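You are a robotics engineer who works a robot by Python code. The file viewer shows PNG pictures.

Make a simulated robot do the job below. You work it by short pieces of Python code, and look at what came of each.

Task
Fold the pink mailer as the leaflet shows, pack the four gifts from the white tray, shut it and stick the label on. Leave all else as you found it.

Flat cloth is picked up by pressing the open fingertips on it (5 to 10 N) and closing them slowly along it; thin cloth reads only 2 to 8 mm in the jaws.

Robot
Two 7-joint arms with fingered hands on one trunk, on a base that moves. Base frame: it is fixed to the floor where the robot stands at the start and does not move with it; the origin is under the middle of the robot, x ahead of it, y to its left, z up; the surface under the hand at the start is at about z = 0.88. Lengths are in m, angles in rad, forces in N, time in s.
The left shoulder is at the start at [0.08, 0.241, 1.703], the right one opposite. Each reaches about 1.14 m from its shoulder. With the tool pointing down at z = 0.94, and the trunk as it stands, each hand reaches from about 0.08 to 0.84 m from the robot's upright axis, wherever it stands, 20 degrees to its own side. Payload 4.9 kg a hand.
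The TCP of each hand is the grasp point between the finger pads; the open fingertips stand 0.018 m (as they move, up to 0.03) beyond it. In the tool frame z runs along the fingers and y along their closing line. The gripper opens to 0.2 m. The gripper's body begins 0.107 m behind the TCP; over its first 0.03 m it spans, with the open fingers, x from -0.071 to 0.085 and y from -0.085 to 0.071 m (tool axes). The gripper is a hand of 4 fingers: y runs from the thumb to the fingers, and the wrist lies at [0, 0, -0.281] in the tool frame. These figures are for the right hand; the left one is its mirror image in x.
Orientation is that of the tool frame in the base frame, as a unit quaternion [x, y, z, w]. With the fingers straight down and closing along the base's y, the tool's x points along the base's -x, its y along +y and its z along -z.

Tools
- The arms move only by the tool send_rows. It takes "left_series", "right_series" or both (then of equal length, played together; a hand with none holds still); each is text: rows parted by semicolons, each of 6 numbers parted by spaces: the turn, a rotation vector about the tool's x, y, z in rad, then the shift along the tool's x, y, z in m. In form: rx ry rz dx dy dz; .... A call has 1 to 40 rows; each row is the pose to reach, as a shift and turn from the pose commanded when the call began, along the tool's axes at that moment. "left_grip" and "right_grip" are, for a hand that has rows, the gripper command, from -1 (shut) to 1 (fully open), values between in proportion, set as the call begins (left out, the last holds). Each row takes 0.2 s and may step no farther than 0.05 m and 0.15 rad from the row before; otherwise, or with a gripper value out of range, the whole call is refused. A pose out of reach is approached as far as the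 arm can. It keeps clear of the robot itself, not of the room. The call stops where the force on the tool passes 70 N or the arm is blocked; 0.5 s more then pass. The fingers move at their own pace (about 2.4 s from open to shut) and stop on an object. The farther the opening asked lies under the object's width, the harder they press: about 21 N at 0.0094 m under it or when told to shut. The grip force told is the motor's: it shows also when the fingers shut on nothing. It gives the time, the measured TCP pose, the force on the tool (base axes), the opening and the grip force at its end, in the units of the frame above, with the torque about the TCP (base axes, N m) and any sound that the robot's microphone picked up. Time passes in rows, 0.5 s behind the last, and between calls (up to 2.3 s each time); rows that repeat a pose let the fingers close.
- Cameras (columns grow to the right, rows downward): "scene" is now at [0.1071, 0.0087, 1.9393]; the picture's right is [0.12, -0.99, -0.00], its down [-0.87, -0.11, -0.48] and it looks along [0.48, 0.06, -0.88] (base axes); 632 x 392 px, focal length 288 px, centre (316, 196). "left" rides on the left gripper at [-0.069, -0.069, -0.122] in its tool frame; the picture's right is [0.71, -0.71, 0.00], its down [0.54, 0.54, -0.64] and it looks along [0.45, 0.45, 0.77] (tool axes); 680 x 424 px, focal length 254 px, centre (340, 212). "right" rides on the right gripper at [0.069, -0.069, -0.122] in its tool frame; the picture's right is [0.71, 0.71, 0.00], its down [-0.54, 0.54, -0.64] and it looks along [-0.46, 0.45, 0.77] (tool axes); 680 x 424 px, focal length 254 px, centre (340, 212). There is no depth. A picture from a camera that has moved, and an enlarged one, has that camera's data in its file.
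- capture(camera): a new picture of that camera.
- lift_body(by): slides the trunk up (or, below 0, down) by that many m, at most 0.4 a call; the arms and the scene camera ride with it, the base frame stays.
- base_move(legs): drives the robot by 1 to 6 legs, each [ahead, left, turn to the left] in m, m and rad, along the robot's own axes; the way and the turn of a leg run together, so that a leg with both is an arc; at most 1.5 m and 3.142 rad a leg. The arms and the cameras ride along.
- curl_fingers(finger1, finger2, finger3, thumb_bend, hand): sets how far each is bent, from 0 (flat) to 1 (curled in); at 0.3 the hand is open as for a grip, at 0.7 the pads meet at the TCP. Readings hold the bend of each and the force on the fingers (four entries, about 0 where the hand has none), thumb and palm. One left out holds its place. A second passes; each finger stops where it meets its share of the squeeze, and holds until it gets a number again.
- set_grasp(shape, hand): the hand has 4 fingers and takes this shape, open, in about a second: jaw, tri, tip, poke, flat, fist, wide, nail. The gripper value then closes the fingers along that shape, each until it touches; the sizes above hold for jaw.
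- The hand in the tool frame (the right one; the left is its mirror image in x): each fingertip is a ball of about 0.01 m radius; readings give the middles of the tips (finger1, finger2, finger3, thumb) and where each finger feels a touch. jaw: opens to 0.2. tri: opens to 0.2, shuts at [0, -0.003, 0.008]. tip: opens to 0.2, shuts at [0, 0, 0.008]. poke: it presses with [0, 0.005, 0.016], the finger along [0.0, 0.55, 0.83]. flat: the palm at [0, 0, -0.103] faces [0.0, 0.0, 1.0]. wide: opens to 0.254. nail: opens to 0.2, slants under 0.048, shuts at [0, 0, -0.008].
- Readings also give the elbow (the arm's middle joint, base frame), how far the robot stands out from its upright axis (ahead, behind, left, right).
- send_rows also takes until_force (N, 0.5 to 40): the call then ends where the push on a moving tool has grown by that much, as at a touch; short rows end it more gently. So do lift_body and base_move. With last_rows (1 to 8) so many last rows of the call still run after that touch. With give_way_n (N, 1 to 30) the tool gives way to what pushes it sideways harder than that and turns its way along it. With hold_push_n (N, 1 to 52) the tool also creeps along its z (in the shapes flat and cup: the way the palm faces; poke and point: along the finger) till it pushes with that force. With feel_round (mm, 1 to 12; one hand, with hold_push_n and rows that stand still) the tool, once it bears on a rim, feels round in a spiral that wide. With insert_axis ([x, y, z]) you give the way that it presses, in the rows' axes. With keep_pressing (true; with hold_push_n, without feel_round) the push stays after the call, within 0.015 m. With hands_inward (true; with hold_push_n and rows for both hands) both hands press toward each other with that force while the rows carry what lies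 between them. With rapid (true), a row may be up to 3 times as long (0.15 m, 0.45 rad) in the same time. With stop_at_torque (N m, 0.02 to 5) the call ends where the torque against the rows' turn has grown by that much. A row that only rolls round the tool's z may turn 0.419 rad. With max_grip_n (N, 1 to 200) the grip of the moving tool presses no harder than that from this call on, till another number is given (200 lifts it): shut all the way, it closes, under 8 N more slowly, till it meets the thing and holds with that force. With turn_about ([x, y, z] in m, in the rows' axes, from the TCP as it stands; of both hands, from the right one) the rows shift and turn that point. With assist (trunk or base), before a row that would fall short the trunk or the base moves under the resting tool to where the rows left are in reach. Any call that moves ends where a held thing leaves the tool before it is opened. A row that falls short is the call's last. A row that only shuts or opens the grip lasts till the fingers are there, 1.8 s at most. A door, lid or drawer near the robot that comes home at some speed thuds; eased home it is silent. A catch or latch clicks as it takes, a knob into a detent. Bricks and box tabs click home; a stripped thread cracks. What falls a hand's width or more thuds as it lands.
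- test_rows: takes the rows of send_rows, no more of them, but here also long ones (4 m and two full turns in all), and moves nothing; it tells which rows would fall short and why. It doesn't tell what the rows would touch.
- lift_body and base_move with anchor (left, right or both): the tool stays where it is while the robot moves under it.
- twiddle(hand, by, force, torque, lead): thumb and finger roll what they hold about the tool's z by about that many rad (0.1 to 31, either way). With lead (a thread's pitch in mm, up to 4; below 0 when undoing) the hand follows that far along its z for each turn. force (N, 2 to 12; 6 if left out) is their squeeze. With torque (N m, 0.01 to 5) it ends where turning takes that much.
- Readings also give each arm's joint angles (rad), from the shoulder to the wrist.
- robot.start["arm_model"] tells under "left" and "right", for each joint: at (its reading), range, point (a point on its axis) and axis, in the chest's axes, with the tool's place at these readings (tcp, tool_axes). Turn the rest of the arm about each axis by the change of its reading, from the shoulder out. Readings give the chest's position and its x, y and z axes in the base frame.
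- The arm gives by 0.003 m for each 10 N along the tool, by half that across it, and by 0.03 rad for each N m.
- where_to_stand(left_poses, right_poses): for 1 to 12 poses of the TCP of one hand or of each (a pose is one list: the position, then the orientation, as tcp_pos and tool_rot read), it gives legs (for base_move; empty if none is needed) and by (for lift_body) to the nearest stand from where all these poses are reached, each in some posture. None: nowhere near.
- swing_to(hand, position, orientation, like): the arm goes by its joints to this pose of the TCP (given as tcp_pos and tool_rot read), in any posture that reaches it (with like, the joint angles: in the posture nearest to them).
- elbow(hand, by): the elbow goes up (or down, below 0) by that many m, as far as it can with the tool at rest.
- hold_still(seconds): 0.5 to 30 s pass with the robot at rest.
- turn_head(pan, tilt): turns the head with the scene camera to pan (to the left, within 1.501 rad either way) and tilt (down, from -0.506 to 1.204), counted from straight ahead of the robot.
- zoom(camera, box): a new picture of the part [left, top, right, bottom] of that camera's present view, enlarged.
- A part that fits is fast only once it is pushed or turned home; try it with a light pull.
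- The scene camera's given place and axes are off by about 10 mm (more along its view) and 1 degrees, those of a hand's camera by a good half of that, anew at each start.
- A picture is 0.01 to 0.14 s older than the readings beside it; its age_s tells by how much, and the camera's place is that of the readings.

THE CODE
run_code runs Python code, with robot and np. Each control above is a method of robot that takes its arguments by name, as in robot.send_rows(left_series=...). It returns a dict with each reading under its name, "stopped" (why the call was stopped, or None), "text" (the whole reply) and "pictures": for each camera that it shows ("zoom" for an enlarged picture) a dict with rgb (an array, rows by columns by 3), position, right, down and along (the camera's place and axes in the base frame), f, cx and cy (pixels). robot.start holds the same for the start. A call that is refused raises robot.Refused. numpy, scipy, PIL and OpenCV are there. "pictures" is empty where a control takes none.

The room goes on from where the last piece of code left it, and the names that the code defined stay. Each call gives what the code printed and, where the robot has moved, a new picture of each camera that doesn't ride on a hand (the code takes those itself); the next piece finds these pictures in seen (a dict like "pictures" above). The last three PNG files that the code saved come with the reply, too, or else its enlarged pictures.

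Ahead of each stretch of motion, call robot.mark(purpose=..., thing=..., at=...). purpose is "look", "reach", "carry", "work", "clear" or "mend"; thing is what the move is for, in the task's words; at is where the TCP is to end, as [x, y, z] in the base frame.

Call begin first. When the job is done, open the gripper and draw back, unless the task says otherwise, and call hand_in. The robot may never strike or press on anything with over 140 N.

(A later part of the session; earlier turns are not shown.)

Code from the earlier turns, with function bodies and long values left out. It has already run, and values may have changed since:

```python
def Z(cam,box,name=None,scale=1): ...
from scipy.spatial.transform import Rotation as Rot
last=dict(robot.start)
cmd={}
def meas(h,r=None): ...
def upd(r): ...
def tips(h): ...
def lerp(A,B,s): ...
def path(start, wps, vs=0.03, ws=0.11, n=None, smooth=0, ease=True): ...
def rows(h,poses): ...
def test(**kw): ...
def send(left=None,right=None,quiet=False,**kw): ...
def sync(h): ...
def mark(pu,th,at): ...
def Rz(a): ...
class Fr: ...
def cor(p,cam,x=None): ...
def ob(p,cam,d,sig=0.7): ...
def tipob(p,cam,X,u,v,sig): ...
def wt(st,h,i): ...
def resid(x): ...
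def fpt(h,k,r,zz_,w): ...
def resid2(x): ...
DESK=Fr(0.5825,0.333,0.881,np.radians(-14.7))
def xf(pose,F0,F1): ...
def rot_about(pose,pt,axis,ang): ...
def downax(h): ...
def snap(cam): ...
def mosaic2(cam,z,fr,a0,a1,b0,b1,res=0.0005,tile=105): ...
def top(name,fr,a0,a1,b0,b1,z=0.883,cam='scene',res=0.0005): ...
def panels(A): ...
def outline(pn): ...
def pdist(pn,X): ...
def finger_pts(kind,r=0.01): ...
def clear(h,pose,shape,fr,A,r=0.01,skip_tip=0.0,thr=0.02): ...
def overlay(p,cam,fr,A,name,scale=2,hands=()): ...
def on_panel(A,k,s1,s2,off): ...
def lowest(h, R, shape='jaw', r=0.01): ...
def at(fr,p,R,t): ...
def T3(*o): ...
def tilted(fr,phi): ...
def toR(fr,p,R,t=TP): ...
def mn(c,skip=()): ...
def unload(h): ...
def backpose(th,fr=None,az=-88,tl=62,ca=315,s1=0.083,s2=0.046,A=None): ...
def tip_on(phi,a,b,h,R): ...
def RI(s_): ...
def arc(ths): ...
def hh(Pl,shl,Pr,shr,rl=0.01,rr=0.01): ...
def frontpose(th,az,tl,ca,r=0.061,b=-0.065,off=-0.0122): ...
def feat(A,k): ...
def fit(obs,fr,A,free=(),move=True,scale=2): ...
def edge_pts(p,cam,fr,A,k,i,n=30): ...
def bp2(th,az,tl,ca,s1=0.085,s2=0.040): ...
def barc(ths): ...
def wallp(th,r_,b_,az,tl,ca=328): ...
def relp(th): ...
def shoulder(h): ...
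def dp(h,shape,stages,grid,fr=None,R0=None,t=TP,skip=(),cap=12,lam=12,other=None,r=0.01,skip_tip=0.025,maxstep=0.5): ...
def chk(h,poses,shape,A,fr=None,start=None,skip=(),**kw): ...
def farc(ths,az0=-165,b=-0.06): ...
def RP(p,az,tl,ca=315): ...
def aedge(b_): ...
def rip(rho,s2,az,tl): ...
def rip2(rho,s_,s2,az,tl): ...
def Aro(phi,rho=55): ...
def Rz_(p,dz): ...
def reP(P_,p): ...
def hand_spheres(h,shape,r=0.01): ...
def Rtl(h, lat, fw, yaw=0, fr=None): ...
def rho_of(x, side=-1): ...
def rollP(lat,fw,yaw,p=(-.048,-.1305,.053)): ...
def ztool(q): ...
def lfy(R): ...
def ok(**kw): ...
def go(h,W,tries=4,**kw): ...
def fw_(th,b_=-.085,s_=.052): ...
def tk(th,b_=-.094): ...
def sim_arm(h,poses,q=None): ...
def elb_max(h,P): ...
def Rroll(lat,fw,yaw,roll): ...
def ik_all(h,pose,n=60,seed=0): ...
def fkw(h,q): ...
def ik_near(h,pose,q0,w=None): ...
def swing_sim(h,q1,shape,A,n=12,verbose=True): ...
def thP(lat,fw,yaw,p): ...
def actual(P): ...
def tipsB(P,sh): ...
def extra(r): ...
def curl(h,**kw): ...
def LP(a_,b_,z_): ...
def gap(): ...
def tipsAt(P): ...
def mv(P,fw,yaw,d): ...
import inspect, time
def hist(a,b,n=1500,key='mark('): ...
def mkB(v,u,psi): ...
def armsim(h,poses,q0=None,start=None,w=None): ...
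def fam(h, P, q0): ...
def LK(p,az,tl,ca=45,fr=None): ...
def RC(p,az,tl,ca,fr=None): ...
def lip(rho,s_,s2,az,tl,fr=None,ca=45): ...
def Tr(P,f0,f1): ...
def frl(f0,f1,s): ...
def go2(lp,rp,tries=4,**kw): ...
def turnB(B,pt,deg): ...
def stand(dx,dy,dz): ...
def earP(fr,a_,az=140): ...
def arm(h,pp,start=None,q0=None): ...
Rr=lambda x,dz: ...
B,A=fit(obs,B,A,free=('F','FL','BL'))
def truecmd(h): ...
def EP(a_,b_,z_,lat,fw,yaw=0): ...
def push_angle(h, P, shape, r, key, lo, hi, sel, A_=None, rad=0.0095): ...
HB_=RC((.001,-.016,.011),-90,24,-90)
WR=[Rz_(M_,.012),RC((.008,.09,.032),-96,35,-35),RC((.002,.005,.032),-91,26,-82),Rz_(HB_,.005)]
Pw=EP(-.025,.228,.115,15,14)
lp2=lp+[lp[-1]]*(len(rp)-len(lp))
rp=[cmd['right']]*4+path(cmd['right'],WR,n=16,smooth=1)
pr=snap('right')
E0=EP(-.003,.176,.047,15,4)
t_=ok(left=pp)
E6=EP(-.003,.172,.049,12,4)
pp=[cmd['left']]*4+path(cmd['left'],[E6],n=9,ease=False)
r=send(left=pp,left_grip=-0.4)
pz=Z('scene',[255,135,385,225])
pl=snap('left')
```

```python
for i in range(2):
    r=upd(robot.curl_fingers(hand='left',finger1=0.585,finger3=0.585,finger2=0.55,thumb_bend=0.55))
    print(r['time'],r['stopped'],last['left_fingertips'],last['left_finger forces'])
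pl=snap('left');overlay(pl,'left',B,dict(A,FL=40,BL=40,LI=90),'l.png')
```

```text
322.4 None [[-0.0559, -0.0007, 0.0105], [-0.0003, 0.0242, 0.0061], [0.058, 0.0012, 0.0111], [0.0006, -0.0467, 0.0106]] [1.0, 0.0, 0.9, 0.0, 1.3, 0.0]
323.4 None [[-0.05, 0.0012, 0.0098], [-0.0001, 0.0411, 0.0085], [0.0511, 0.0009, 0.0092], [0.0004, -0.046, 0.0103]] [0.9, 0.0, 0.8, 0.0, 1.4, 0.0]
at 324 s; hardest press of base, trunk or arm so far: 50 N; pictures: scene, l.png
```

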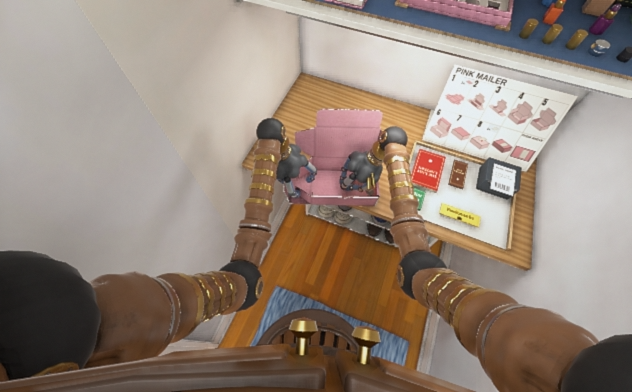

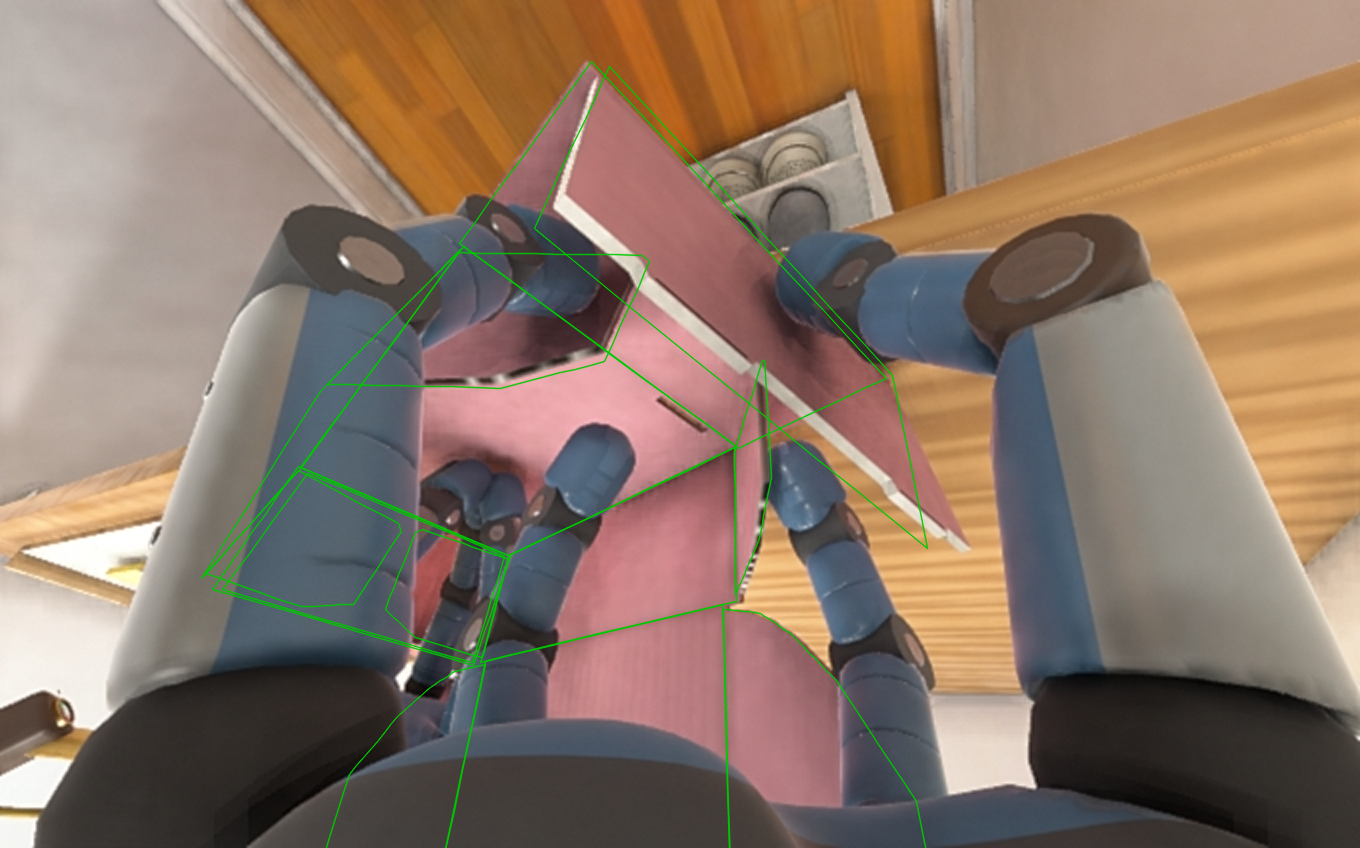

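```python
E15=EP(-.003,.135,.054,5,4)
mark('work','pink mailer: fold the left ears in',EP(-.003,.098,.056,0,4)[0])
r=go('left',[E15],vs=.0045)
print(last['left_fingertips'],last['right_force'],B.l(tips('left')).round(4))
T_=np.array(last['left_fingertips']);shL=tuple(float(np.hypot(*t[:2])) for t in T_)
for b_ in(.11,.104,.1,.096):
    P=EP(-.003,b_,.056,0,4);fl=push_angle('left',P,shL,0,'FL',-7,150,(0,2));bl=push_angle('left',P,shL,0,'BL',-3,150,(0,2));li=push_angle('left',P,shL,0,'LI',55,170,(3,))
    print(b_,fl,bl,li,clear('left',P,shL,B,dict(A,FL=fl,BL=bl,LI=li),thr=.02),hh(P,shL,meas('right'),'jaw'))
pl=snap('left');overlay(pl,'left',B,dict(A,FL=83,BL=83,LI=125),'l.png');pr=snap('right');overlay(pr,'right',B,dict(A,FL=83,BL=83,LI=125),'r.png')
```

```text
t 326.0 stopped: None
  | left joints allow a turn about the tool's z of: [1.745, -5.411]
  | hardest press of base, trunk or arm so far: 50 N
  | stops so far: 3
  left tcp [0.5117, 0.0604, 0.9434] F [-0.7, 5.2, 0.4] M [0.1, -0.02, -0.02] w 0.0538 ff [1.9, 0.0, 1.6, 0.1, 2.9, 0.0] q [-0.59, 0.267, 0.475, 1.534, -0.054, -1.682, -1.36] elb [0.0755, 0.1264, 1.1843] dcmd [-0.3  2.7 -1.1]
[[-0.0479, 0.0006, 0.0089], [-0.0003, 0.047, 0.008], [0.0509, 0.0006, 0.009], [-0.0006, -0.0492, 0.0103]] [-5.8, -1.6, 26.7] [[-0.0507  0.1369  0.0488]
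 [-0.0034  0.0909  0.0569]
 [ 0.0478  0.1373  0.0556]
 [-0.0034  0.1866  0.0464]]
0.11 143.0 127.0 139.0 {'F': 4, 'FL': -2, 'B': 11, 'BL': -2, 'lid': 3, 'DL': 3, 'LI': -2} 25
0.104 151.0 137.0 143.0 {'F': 4, 'FL': -3, 'B': 11, 'BL': -2, 'lid': 3, 'DL': 4, 'LI': -1} 21
0.1 151.0 142.0 144.0 {'F': 4, 'FL': -5, 'B': 11, 'BL': -2, 'lid': 3, 'DL': 5, 'LI': -2} 17
0.096 151.0 146.0 146.0 {'F': 4, 'FL': -6, 'B': 11, 'BL': -2, 'lid': 3, 'DL': 8, 'LI': -2} 14
at 326 s; hardest press of base, trunk or arm so far: 50 N; pictures: scene, l.png, r.png
```

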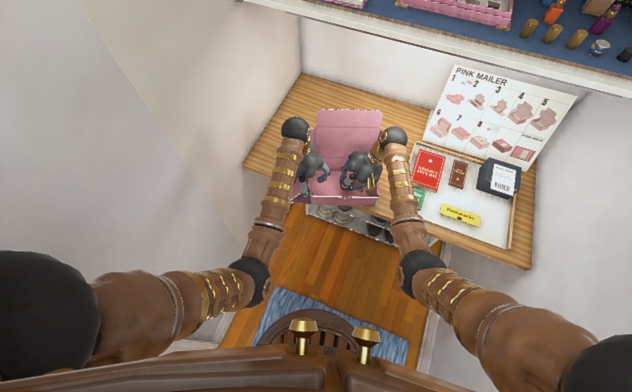

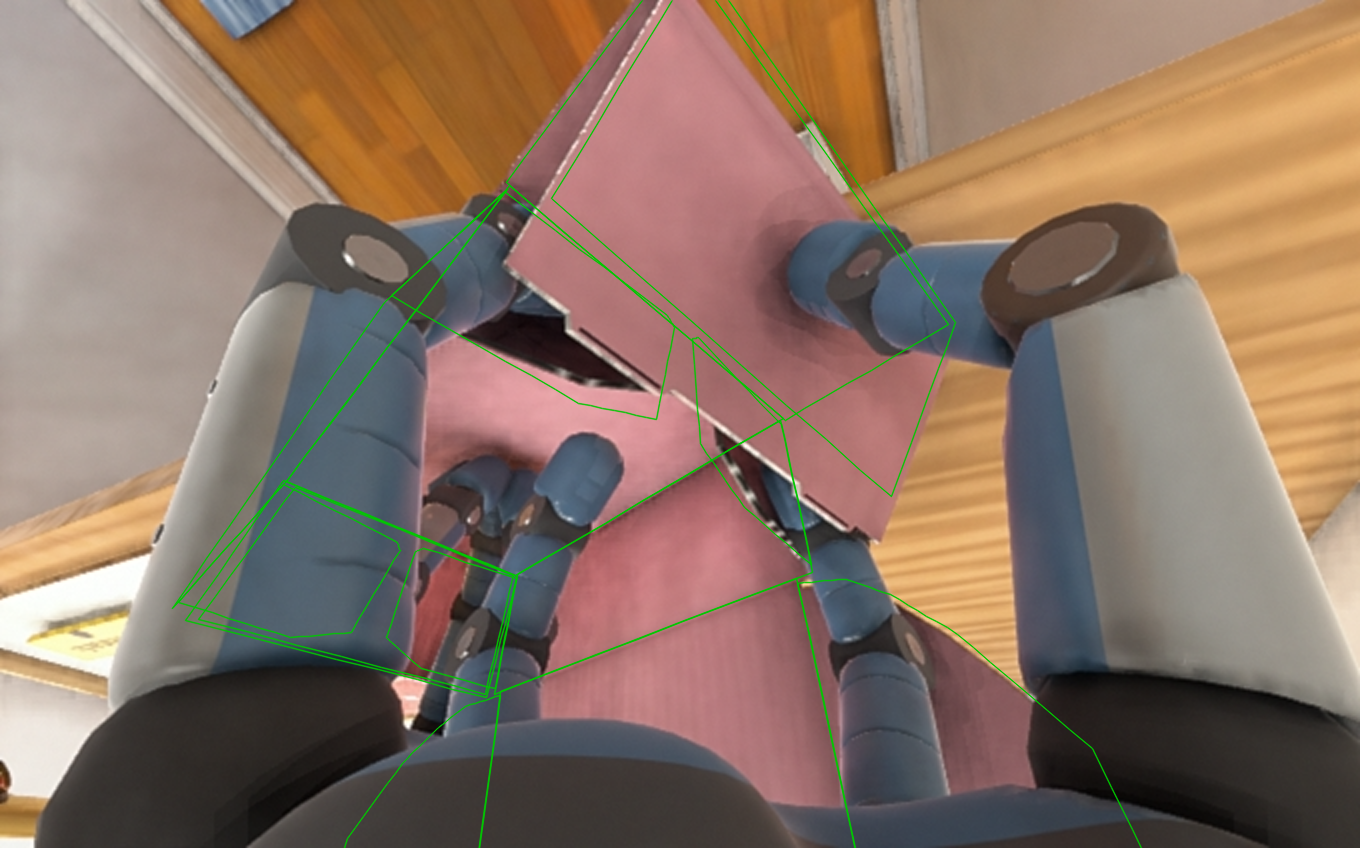

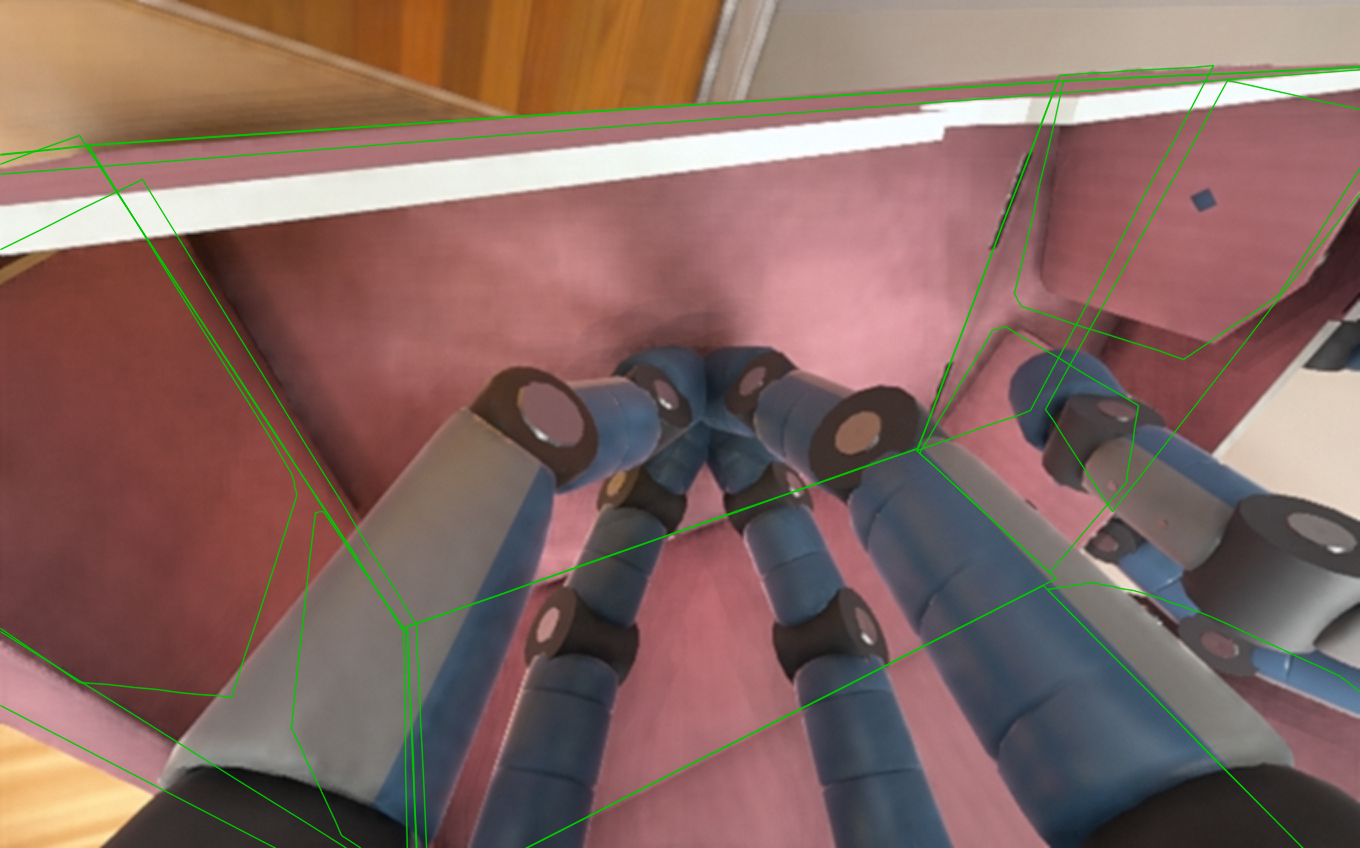

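```python
r=upd(robot.curl_fingers(hand='left',finger1=0.60,finger3=0.60))
print(r['time'],r['stopped'],last['left_fingertips'],last['left_finger forces'])
T_=np.array(last['left_fingertips']);shL=tuple(float(np.hypot(*t[:2])) for t in T_)
for b_ in(.11,.104,.1,.096):
    P=EP(-.003,b_,.058,0,3);fl=push_angle('left',P,shL,0,'FL',-7,150,(0,2),rad=.008);bl=push_angle('left',P,shL,0,'BL',-3,150,(0,2),rad=.008);li=push_angle('left',P,shL,0,'LI',55,170,(3,))
    print(b_,fl,bl,li,clear('left',P,shL,B,dict(A,FL=fl,BL=bl,LI=li),thr=.02),hh(P,shL,meas('right'),'jaw'))
```

```text
326.9 None [[-0.0453, 0.0, 0.0113], [-0.0003, 0.047, 0.008], [0.0482, -0.0008, 0.0114], [-0.0006, -0.0465, 0.0085]] [1.9, 0.0, 1.5, 0.0, 4.3, 0.0]
0.11 127.0 121.0 140.0 {'F': 8, 'FL': -4, 'B': 13, 'BL': -4, 'lid': 3, 'DL': 3, 'LI': -1} 27
0.104 138.0 130.0 143.0 {'F': 8, 'FL': -4, 'B': 13, 'BL': -4, 'lid': 3, 'DL': 4, 'LI': -1} 22
0.1 143.0 135.0 144.0 {'F': 8, 'FL': -4, 'B': 13, 'BL': -4, 'lid': 3, 'DL': 6, 'LI': -2} 19
0.096 147.0 140.0 146.0 {'F': 8, 'FL': -4, 'B': 13, 'BL': -3, 'lid': 3, 'DL': 8, 'LI': -2} 16
at 327 s; hardest press of base, trunk or arm so far: 50 N; pictures: scene
```

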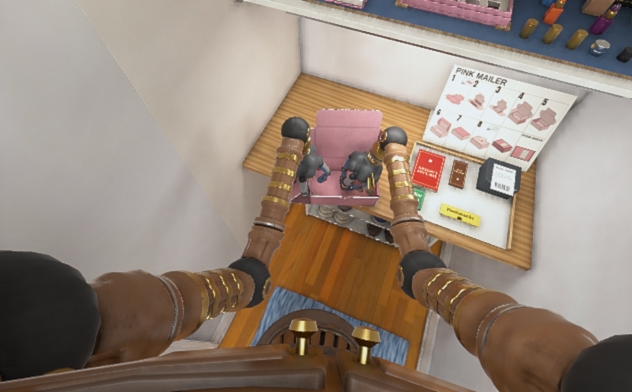

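```python
E2=EP(-.005,.097,.058,0,3)
r=go('left',[E2],vs=.0045,until_force=7)
print(last['left_fingertips'],last['right_force'],B.l(tips('left')).round(4),B.l(tips('right')).round(4)[3])
AA=dict(A,FL=135,BL=135,LI=143)
pl=snap('left');overlay(pl,'left',B,AA,'l.png');pr=snap('right');overlay(pr,'right',B,AA,'r.png')
```

```text
t 329.3 stopped: None
  | left joints allow a turn about the tool's z of: [1.745, -5.061]
  | hardest press of base, trunk or arm so far: 50 N
  | stops so far: 3
  left tcp [0.5139, 0.019, 0.9489] F [0.7, 4.6, 2.0] M [-0.03, 0.04, 0.0] w 0.0495 ff [2.5, 0.0, 1.6, 0.1, 1.2, 0.0] q [-0.632, 0.326, 0.419, 1.463, -0.154, -1.707, -1.267] elb [0.0929, 0.1052, 1.1928] dcmd [-0.   0.   0.4]
[[-0.0443, -0.0015, 0.0109], [-0.0003, 0.047, 0.008], [0.0476, -0.0016, 0.0116], [0.0001, -0.0485, 0.0096]] [-5.8, 0.1, 27.3] [[-0.0491  0.0984  0.053 ]
 [-0.0051  0.0501  0.0582]
 [ 0.0427  0.0988  0.0575]
 [-0.005   0.1456  0.057 ]] [-0.0039 -0.0176  0.0117]
at 329 s; hardest press of base, trunk or arm so far: 50 N; pictures: scene, l.png, r.png
```

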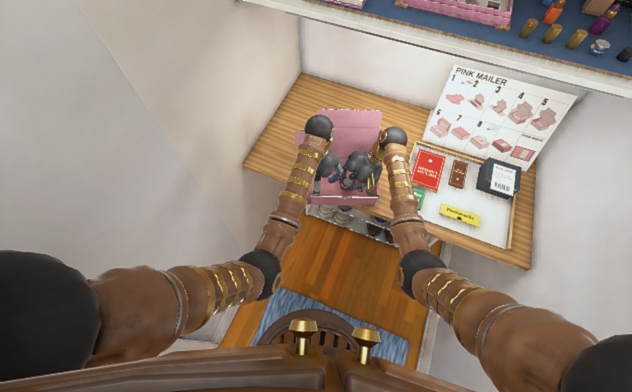

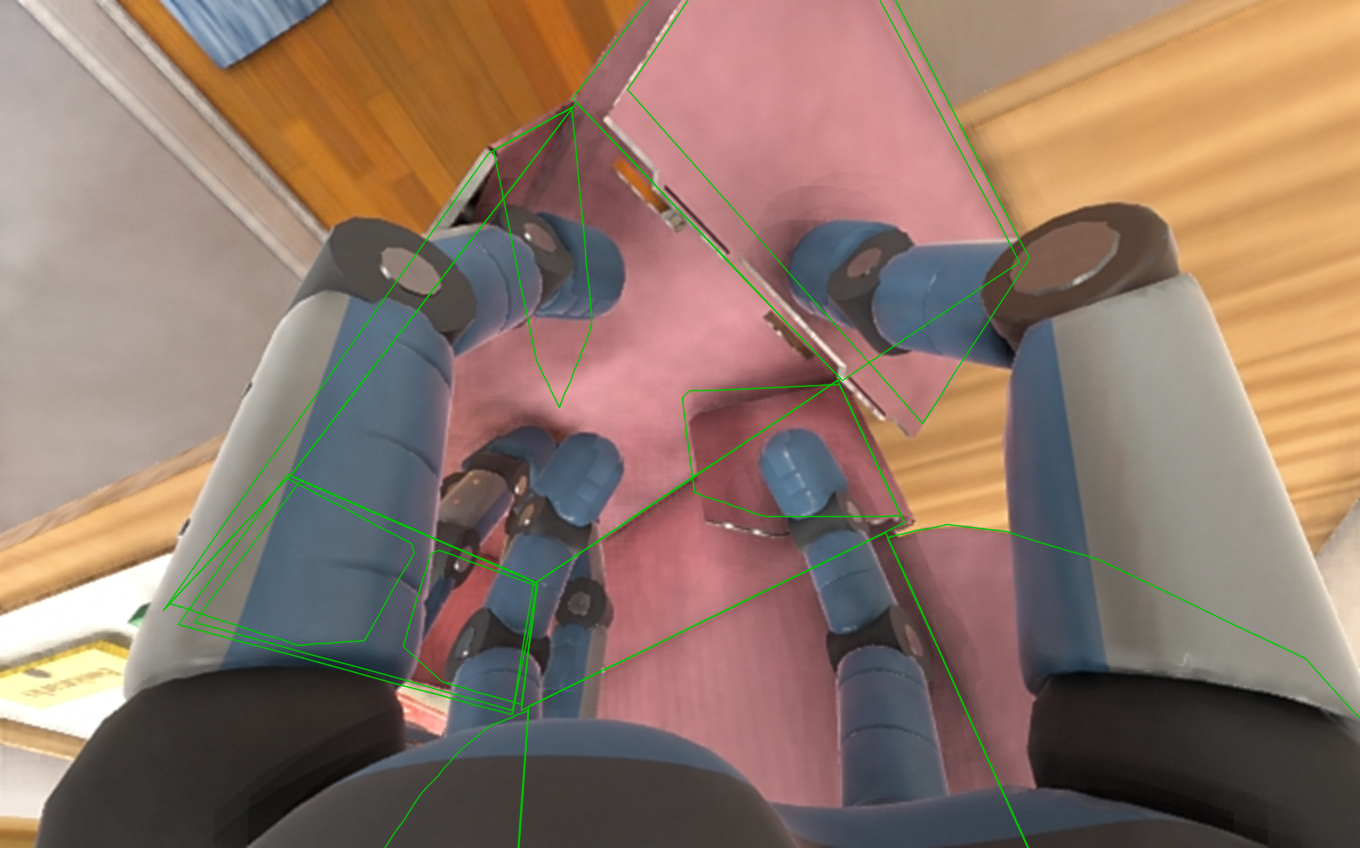

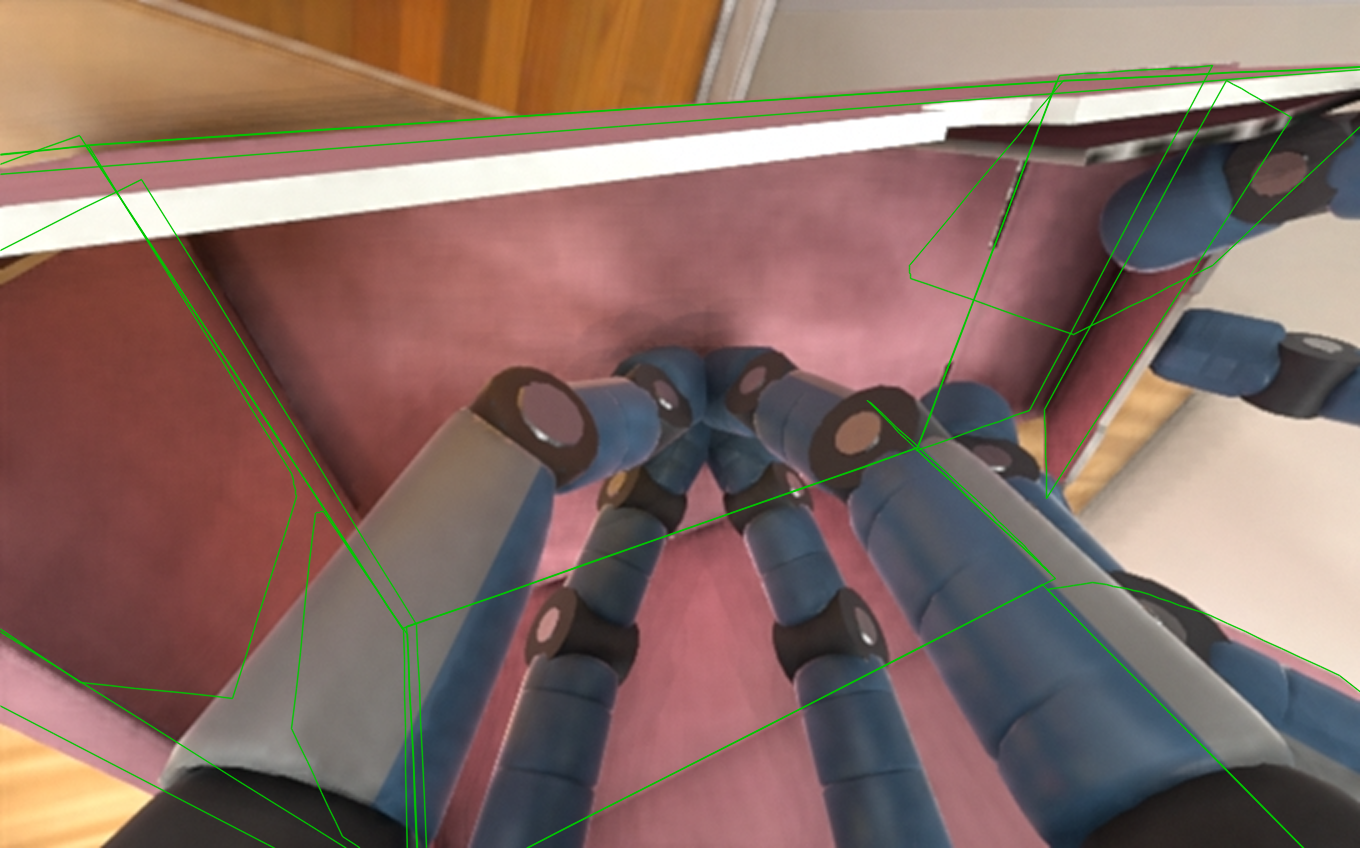

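```python
T_=np.array(last['left_fingertips']);shL=tuple(float(np.hypot(*t[:2])) for t in T_)
Wd=[EP(-.005,.125,.064,2,4),EP(-.008,.16,.085,8,7),EP(-.025,.195,.115,20,13),EP(-.04,.225,.125,30,18)]
pp=path(cmd['left'],Wd,vs=.016,ws=.08,smooth=1)
for P in pp:
    fl=push_angle('left',P,shL,0,'FL',75,165,(0,2),rad=.008);li=push_angle('left',P,shL,0,'LI',72,150,(3,))
    print(fl,li,clear('left',P,shL,B,dict(A,FL=fl,BL=min(fl,145),LI=li),thr=.012),end=' | ')
arm('left',pp);t_=ok(left=pp);print(t_);assert 'every' in t_
mark('clear','pink mailer: left ears',Wd[-1][0])
r=go('left',Wd,vs=.016,ws=.08,smooth=1)
A.update(FL=80,BL=72,LI=73)
pz=Z('scene',[255,135,385,225]);overlay(pz,'scene',B,A,'z.png')
pl=snap('left');overlay(pl,'left',B,A,'l.png');pr=snap('right');overlay(pr,'right',B,A,'r.png')
```

```text
136.0 140.0 {'F': 8, 'FL': -4, 'BL': 3, 'lid': 6, 'DL': 6, 'LI': -2} | 109.0 132.0 {'F': 8, 'FL': -4, 'BL': -1, 'lid': 9, 'DL': 7, 'LI': -2} | 83.0 121.0 {'FL': -4, 'BL': -5, 'DL': 9, 'LI': -2} | 75 109.0 {'FL': 3, 'BL': 2, 'DL': 12, 'LI': -2} | 75 99.0 {'LI': -2} | 75 91.0 {'LI': -1} | 75 79.0 {'LI': -2} | 75 72 {'LI': 6} | 75 72 {} | 75 72 {} | 75 72 {} | 75 72 {} | left err 0.0000 j6 -1.71 -1.61 j7 -1.64 -1.34 j5 -0.08 0.55 j4min 1.55 elb x> 0.11 |y|> 0.17 u [0.28 0.33] wrist x> 0.51 wrist u [0.1  0.28]
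every row is in reach
resume from 2
t 333.2 stopped: None
  | left joints allow a turn about the tool's z of: [1.222, -4.538]
  | hardest press of base, trunk or arm so far: 50 N
  | stops so far: 3
  left tcp [0.4654, 0.1459, 1.0139] F [0.4, -0.5, -0.2] M [0.03, -0.03, -0.01] w 0.0496 ff [0.1, 0.0, 0.1, 0.0, 0.0, 0.1] q [-0.429, -0.01, 0.604, 1.897, 0.553, -1.609, -1.63] elb [-0.0238, 0.2041, 1.156] dcmd [ 1.  -0.8 -0.2]
at 333 s; hardest press of base, trunk or arm so far: 50 N; pictures: scene, z.png, l.png, r.png
```

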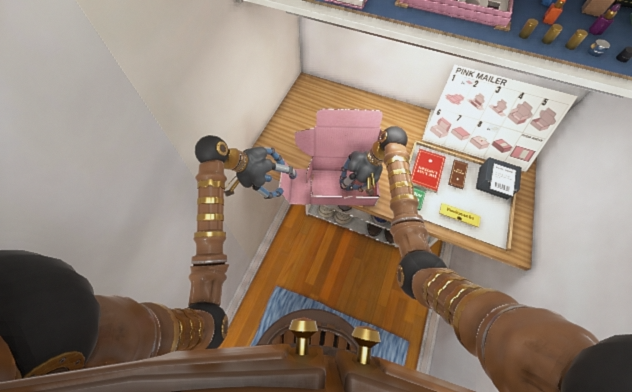

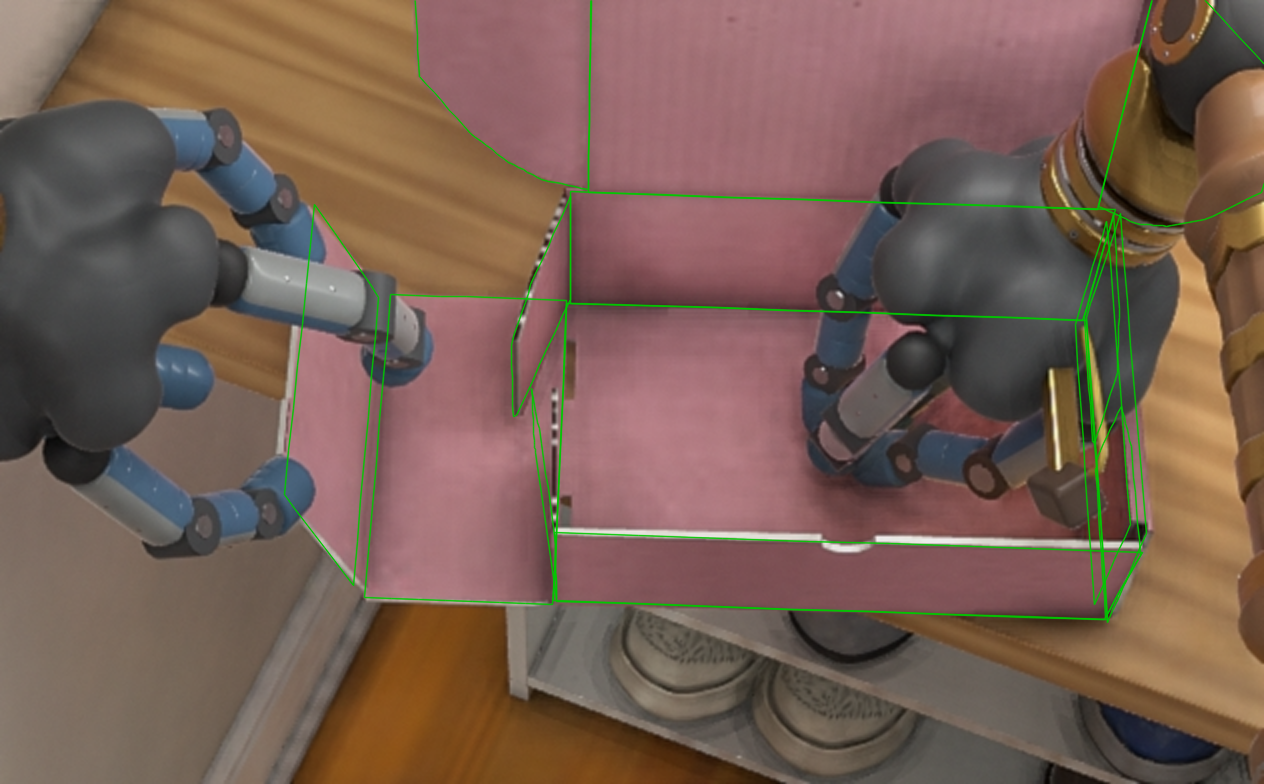

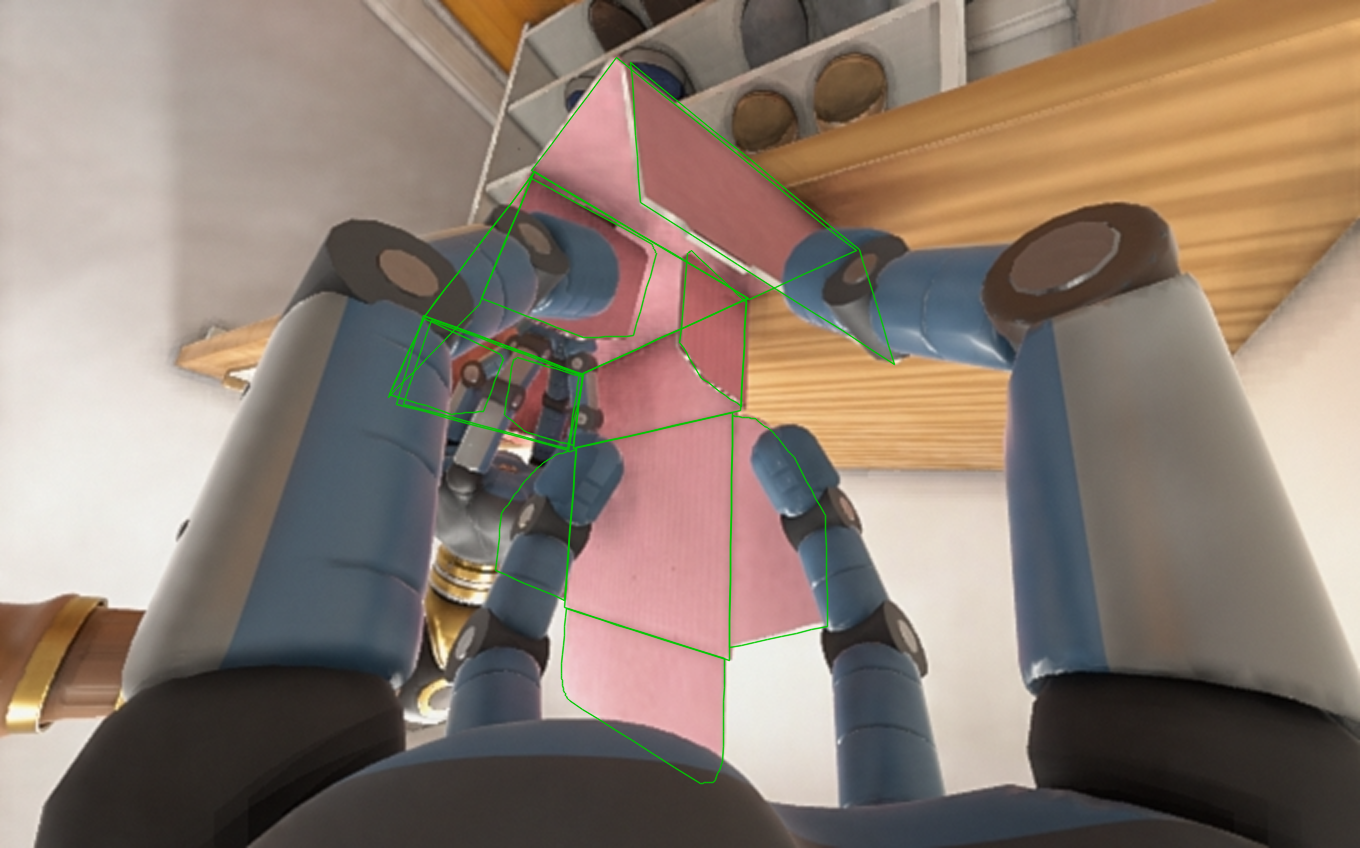

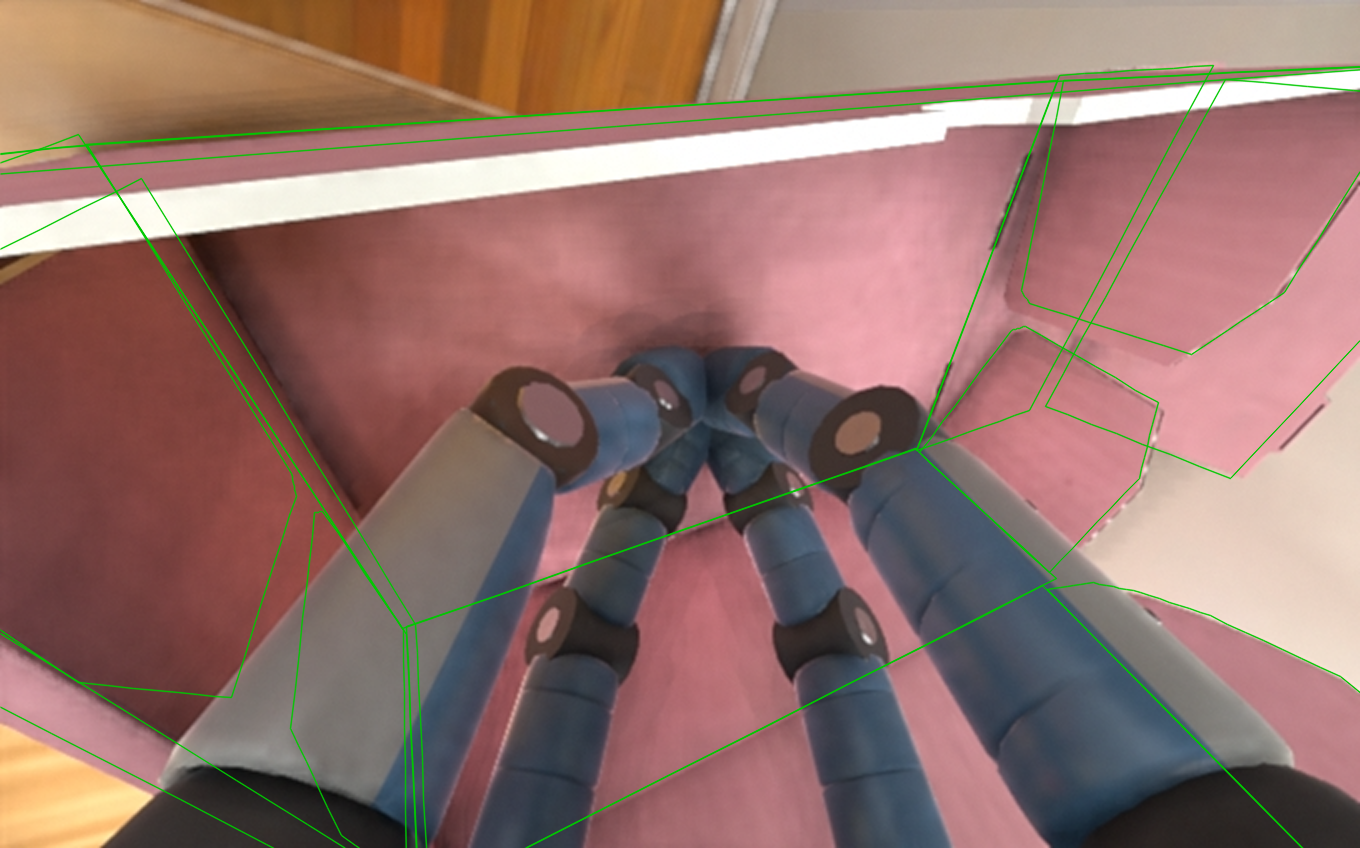

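```python
A.update(FL=88,BL=71,LI=72)
TT=np.array([0,-.016,.0083])
def thL(lat,fw,yaw,p):return toR(B,np.array(p,float),Rtl('left',lat,fw,yaw),TT)
def clr2(h,P,shape,AA,tipskip={},fr=None):
    # clearances in mm; tipskip: {panel:[finger numbers whose last link may touch]}
    fr=fr or B;S=hand_spheres(h,shape,0.01);X=P[0]+S[:,:3]@P[1].T;Y=fr.l(X);o={}
    for k,pn in panels(AA).items():
        d=pdist(pn,Y)-S[:,3]
        for f in tipskip.get(k,()):d[19*f+14:19*f+19]=1
        o[k]=round(d.min()*1000)
    c=clear(h,P,shape,fr,{},thr=.06);o.update({k:c[k] for k in('desk','lwall','rwall','tray','shelf') if k in c})
    return {k:v for k,v in o.items() if v<25 or (k=='lwall' and v<50)}
def dp2(grid,stages,costf,Rf,R0=None,lam=10):
    Q=Rot.from_matrix(np.array([Rf(g) for g in grid])).as_quat();Dm=2*np.arccos(np.clip(np.abs(Q@Q.T),0,1));T_=lam*(Dm/.3)**2*.3
    cost=np.zeros(len(grid))
    if R0 is not None:cost=lam*(2*np.arccos(np.clip(np.abs(Q@Rot.from_matrix(R0).as_quat()),0,1))/.3)**2*.3
    back=[];CL=[]
    for i,st_ in enumerate(stages):
        cl=np.array([costf(g,st_) for g in grid]);CL.append(cl);c=np.maximum(14-cl,0)**2/12
        if i:M=cost[:,None]+T_;back.append(M.argmin(0));cost=M.min(0)+c
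        else:cost=cost+c
    j=cost.argmin();idx=[j]
    for b_ in back[::-1]:j=b_[j];idx.append(j)
    idx=idx[::-1];return [(grid[j],CL[i][j]) for i,j in enumerate(idx)]
def Alo(phi,li=72):
    bl=max(71,min(91,71+(phi-20)*.4));return dict(A,LO=phi,LI=li,BL=bl,FL=max(88,bl))
shW=(0.087,0.12,0.087,0.016)
Mr=meas('right')
def cW(g,st_):
    p,AA=st_;P=thL(*g,p);c=clr2('left',P,shW,AA,{'LO':[3]})
    lw=c.pop('lwall',50)-20
    return min(list(c.values())+[lw,hh(P,shW,Mr,'jaw')-5,25])
stW=[(on_panel(Alo(phi),'LO',s_,a_,-off),Alo(phi)) for phi,s_,a_,off in((0,.068,-.04,.016),(20,.067,-.04,.0095),(40,.064,-.04,.0095),(60,.058,-.04,.0095),(75,.052,-.04,.0095),(90,.045,-.04,.0095))]
grid=[(la,fw,ya) for la in(38,44,50,56,62,68) for fw in(0,8,16,24,32) for ya in(0,10,20,30)]
t0=time.time();sol=dp2(grid,stW,cW,lambda g:Rtl('left',*g),cmd['left'][1]);print(time.time()-t0)
for (g,c),(p,AA) in zip(sol,stW):print(g,c,p.round(3),clr2('left',thL(*g,p),shW,AA,{'LO':[3]}))
```

```text
2.6243972778320312
(62, 8, 30) -1 [-0.04   0.187 -0.017] {'FL': 16, 'LO': 10, 'LI': 2, 'desk': -1}
(68, 8, 30) 8 [-0.04   0.185  0.013] {'LO': 13, 'LI': 8}
(68, 8, 30) 13 [-0.04   0.174  0.033] {'F': 21, 'FL': 21, 'LO': 18, 'LI': 13}
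(68, 8, 30) 18 [-0.04   0.156  0.045] {'F': 19, 'FL': 20, 'LO': 21, 'LI': 18}
(68, 8, 30) 12 [-0.04   0.142  0.047] {'F': 19, 'FL': 12, 'LO': 24, 'LI': 23}
(68, 8, 30) -1 [-0.04   0.128  0.044] {'F': 19, 'FL': -1, 'LO': 24}
at 333 s; hardest press of base, trunk or arm so far: 50 N; pictures: none, as the robot has not moved
```

```python
TS={'LO':[3],'FL':[3],'BL':[3]}
def pW(g,st_):
    phi,s_,off=st_;return on_panel(Alo(phi),'LO',s_,g[3],-off)
def cW(g,st_):
    AA=Alo(st_[0]);P=thL(*g[:3],pW(g,st_));c=clr2('left',P,shW,AA,TS)
    lw=c.pop('lwall',50)-20
    return min(list(c.values())+[lw,hh(P,shW,Mr,'jaw')-5,25])
stW=[(0,.070,.014),(20,.068,.0095),(40,.064,.0095),(60,.058,.0095),(75,.052,.0095),(90,.045,.0095)]
grid=[(la,fw,ya,a_) for la in(44,52,60,68,76) for fw in(0,10,20,30,40) for ya in(0,12,24,36,48) for a_ in(-.045,-.058)]
t0=time.time();sol=dp2(grid,stW,cW,lambda g:Rtl('left',*g[:3]),cmd['left'][1],lam=4);print(time.time()-t0)
for (g,c),st_ in zip(sol,stW):
    p=pW(g,st_);P=thL(*g[:3],p);print(g,c,p.round(3),clr2('left',P,shW,Alo(st_[0]),TS),DESK.l(P[0]-P[1][:,2]*.281).round(2))
c0=sorted([(cW(g,stW[0]),g) for g in grid],reverse=True);print(c0[:12])
```

```text
5.834174156188965
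(68, 10, 36, -0.058) 8 [-0.058  0.189 -0.015] {'FL': 24, 'LO': 11, 'LI': 8, 'desk': 12} [-0.3  -0.13  0.11]
(76, 10, 36, -0.045) 9 [-0.045  0.186  0.014] {'LO': 15, 'LI': 9} [-0.29 -0.11  0.1 ]
(76, 10, 36, -0.045) 13 [-0.045  0.174  0.033] {'F': 21, 'FL': 21, 'LO': 20, 'LI': 13} [-0.29 -0.12  0.12]
(76, 10, 36, -0.045) 18 [-0.045  0.156  0.045] {'F': 20, 'FL': 24, 'LO': 23, 'LI': 18} [-0.28 -0.14  0.13]
(76, 10, 36, -0.045) 20 [-0.045  0.142  0.047] {'F': 20, 'LO': 23, 'LI': 23} [-0.28 -0.15  0.13]
(76, 10, 36, -0.045) 20 [-0.045  0.128  0.044] {'F': 20, 'FL': 23, 'LO': 22} [-0.27 -0.16  0.13]
[(10, (76, 10, 48, -0.045)), (10, (76, 10, 48, -0.058)), (10, (76, 0, 48, -0.058)), (9, (76, 20, 48, -0.045)), (9, (76, 20, 48, -0.058)), (9, (76, 10, 36, -0.058)), (8, (76, 0, 48, -0.045)), (8, (68, 20, 48, -0.045)), (8, (68, 20, 48, -0.058)), (8, (68, 10, 48, -0.045)), (8, (68, 10, 48, -0.058)), (8, (68, 10, 36, -0.058))]
at 333 s; hardest press of base, trunk or arm so far: 50 N; pictures: none, as the robot has not moved
```

```python
def who(h,P,shape,key,AA):
    S=hand_spheres(h,shape,.01);Y=B.l(P[0]+S[:,:3]@P[1].T);d=pdist(panels(AA)[key],Y)-S[:,3];return [round(1000*d[19*k:19*k+19].min()) for k in range(4)]+[round(1000*d[76:].min())]
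sch=[(0,.070,.014,66,14,34,-.056),(20,.068,.0095,66,14,33,-.053),(40,.064,.0095,64,14,30,-.05),(60,.058,.0095,61,15,27,-.047),(75,.051,.0095,58,16,24,-.045),(90,.042,.0095,55,17,22,-.043)]
PW=[]
for phi,s_,off,la,fw,ya,a_ in sch:
    p=on_panel(Alo(phi),'LO',s_,a_,-off);P=thL(la,fw,ya,p);PW.append(P)
    print(phi,clr2('left',P,shW,Alo(phi),TS),who('left',P,shW,'LI',Alo(phi)),hh(P,shW,Mr,'jaw'))
print()
for la,fw,ya,z_,r2 in((55,17,22,.042,.12),(52,17,22,.038,.09),(50,17,22,.036,.075),(44,18,22,.035,.066),(36,19,22,.035,.058),(26,20,22,.035,.052),(16,21,21,.035,.048),(6,22,20,.035,.046),(6,22,20,.035,.03),(6,22,20,.035,.01)):
    sh_=(0.087,r2,0.087,0.016);P=thL(la,fw,ya,(-.043,.1285,z_));AA=Alo(90)
    li=push_angle('left',P,sh_,0,'LI',72,181,(1,),AA,rad=.008);AA['LI']=li
    f2=B.l(P[0]+P[1]@np.array([0,r2,.008]));o,e1,_,_,n=panels(AA)['LI']
    print(la,r2,'LI',li,'s %.3f'%((f2-o)@e1),f2.round(3),clr2('left',P,sh_,AA,dict(TS,LI=[1,3])),hh(P,sh_,Mr,'jaw'))
```

```text
0 {'FL': 18, 'LO': 11, 'LI': 5, 'desk': 14} [77, 37, 5, 7, 43] 107
20 {'LO': 12, 'LI': 7} [72, 21, 14, 7, 63] 112
40 {'LO': 17, 'LI': 12} [68, 14, 16, 12, 80] 103
60 {'LO': 16, 'LI': 15} [65, 16, 15, 18, 82] 84
75 {'LO': 14, 'LI': 16} [64, 20, 16, 24, 83] 63
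90 {'BL': 21, 'LO': 18, 'LI': 22} [64, 26, 22, 33, 86] 43

55 0.12 LI 72 s 0.087 [-0.044  0.044  0.149] {'BL': 21, 'LO': 18, 'LI': 22} 43
52 0.09 LI 72 s 0.064 [-0.041  0.059  0.118] {'BL': 20, 'LO': 18, 'LI': 22} 45
50 0.075 LI 80.0 s 0.051 [-0.04   0.067  0.103] {'BL': 20, 'LO': 17, 'LI': 20} 47
44 0.066 LI 95.0 s 0.047 [-0.037  0.067  0.089] {'base': 24, 'BL': 18, 'LO': 16, 'LI': 21} 45
36 0.058 LI 110.0 s 0.046 [-0.034  0.068  0.076] {'base': 24, 'FL': 24, 'BL': 17, 'LO': 15, 'LI': 21} 46
26 0.052 LI 124.0 s 0.049 [-0.03   0.068  0.063] {'FL': 21, 'BL': 16, 'LO': 13, 'LI': 21} 42
16 0.048 LI 134.0 s 0.054 [-0.027  0.069  0.052] {'F': 24, 'FL': 18, 'BL': 13, 'LO': 11, 'LI': 18} 34
6 0.046 LI 142.0 s 0.059 [-0.024  0.07   0.041] {'F': 23, 'FL': 14, 'BL': 11, 'LO': 9, 'LI': 15} 20
6 0.03 LI 156.0 s 0.050 [-0.029  0.085  0.04 ] {'F': 23, 'FL': 14, 'BL': 11, 'LO': 9, 'LI': 15} 28
6 0.01 LI 180.0 s 0.042 [-0.035  0.104  0.038] {'F': 23, 'FL': 0, 'BL': 11, 'LO': 2, 'LI': 13} 43
at 333 s; hardest press of base, trunk or arm so far: 50 N; pictures: none, as the robot has not moved
```

```python
Ppre=thL(62,14,32,(-.058,.262,.005))
Wp=[thL(45,17,15,(-.052,.268,.085)),Ppre]
pp=path(cmd['left'],Wp,vs=.010,ws=.06,smooth=1);print(len(pp))
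for i,P in enumerate(pp):
    rr=min(.12,.046+.012*(1+.2*i));print(clr2('left',P,(min(rr,.087),rr,min(rr,.087),.046),A),end='|')
q_=arm('left',pp);arm('left',PW,start=Ppre,q0=q_);t_=ok(left=pp);print(t_);assert 'every' in t_
mark('reach','pink mailer: left side wall',PW[0][0])
r=upd(robot.curl_fingers(hand='left',finger1=0.39,finger3=0.39,finger2=0.26,thumb_bend=0.68));print(r['time'],last['left_fingertips'])
```

```text
15
{}|{'LI': 24, 'lwall': 45}|{'lwall': 36}|{'lwall': 27}|{'lwall': 19}|{'lwall': 13}|{'lwall': 10}|{'lwall': 10}|{'lwall': 10}|{'lwall': 10}|{'lwall': 11}|{'lwall': 12}|{'LI': 23, 'lwall': 14}|{'LI': 19, 'lwall': 16}|{'LI': 17, 'lwall': 17}|left err 0.0000 j6 -1.52 -1.04 j7 -1.81 -1.62 j5 0.68 1.25 j4min 1.54 elb x> 0.03 |y|> 0.26 u [0.27 0.27] wrist x> 0.4 wrist u [0.06 0.08]
left err 0.0000 j6 -0.98 -0.85 j7 -1.89 -1.55 j5 0.95 1.38 j4min 1.46 elb x> 0.02 |y|> 0.27 u [0.27 0.28] wrist x> 0.4 wrist u [0.09 0.17]
every row is in reach
334.5 [[-0.0723, -0.0002, 0.0109], [0.0, 0.0883, 0.0098], [0.0733, -0.0001, 0.0112], [-0.0005, -0.017, 0.009]]
at 334 s; hardest press of base, trunk or arm so far: 50 N; pictures: scene
```

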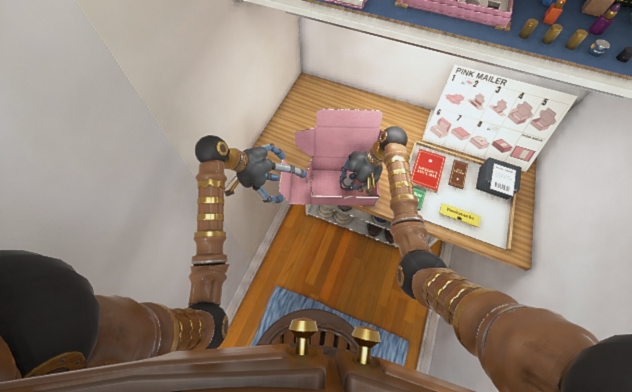

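```python
PW[0]=thL(66,14,36,(-.056,.189,-.0155))
Wp=[thL(40,22,18,(-.075,.235,.105)),thL(56,20,36,(-.098,.228,.045)),thL(64,16,39,(-.088,.215,-.012)),PW[0]]
pp=path(cmd['left'],Wp,vs=.016,ws=.085,smooth=1);print(len(pp))
for i,P in enumerate(pp):print(clr2('left',P,shW,A,{'LO':[]}),end='|')
q_=arm('left',pp);t_=ok(left=pp);print(t_)
```

```text
16
{}|{}|{'LI': 22}|{'LI': 17}|{'LI': 9}|{'LI': 2}|{'LI': 5}|{'LI': 10}|{'LI': 12}|{'LI': 12}|{'LO': 16, 'LI': 10}|{'LO': 8, 'LI': 7}|{'LO': 3, 'LI': 4}|{'FL': 23, 'LO': 0, 'LI': 4}|{'FL': 19, 'LO': 1, 'LI': 6, 'desk': 22}|{'FL': 17, 'LO': 2, 'LI': 7, 'desk': 15}|left err 0.0000 j6 -1.44 -0.72 j7 -1.88 -1.4 j5 0.63 1.38 j4min 1.47 elb x> -0.05 |y|> 0.27 u [0.27 0.28] wrist x> 0.35 wrist u [0.12 0.15]
every row is in reach
at 334 s; hardest press of base, trunk or arm so far: 50 N; pictures: scene
```

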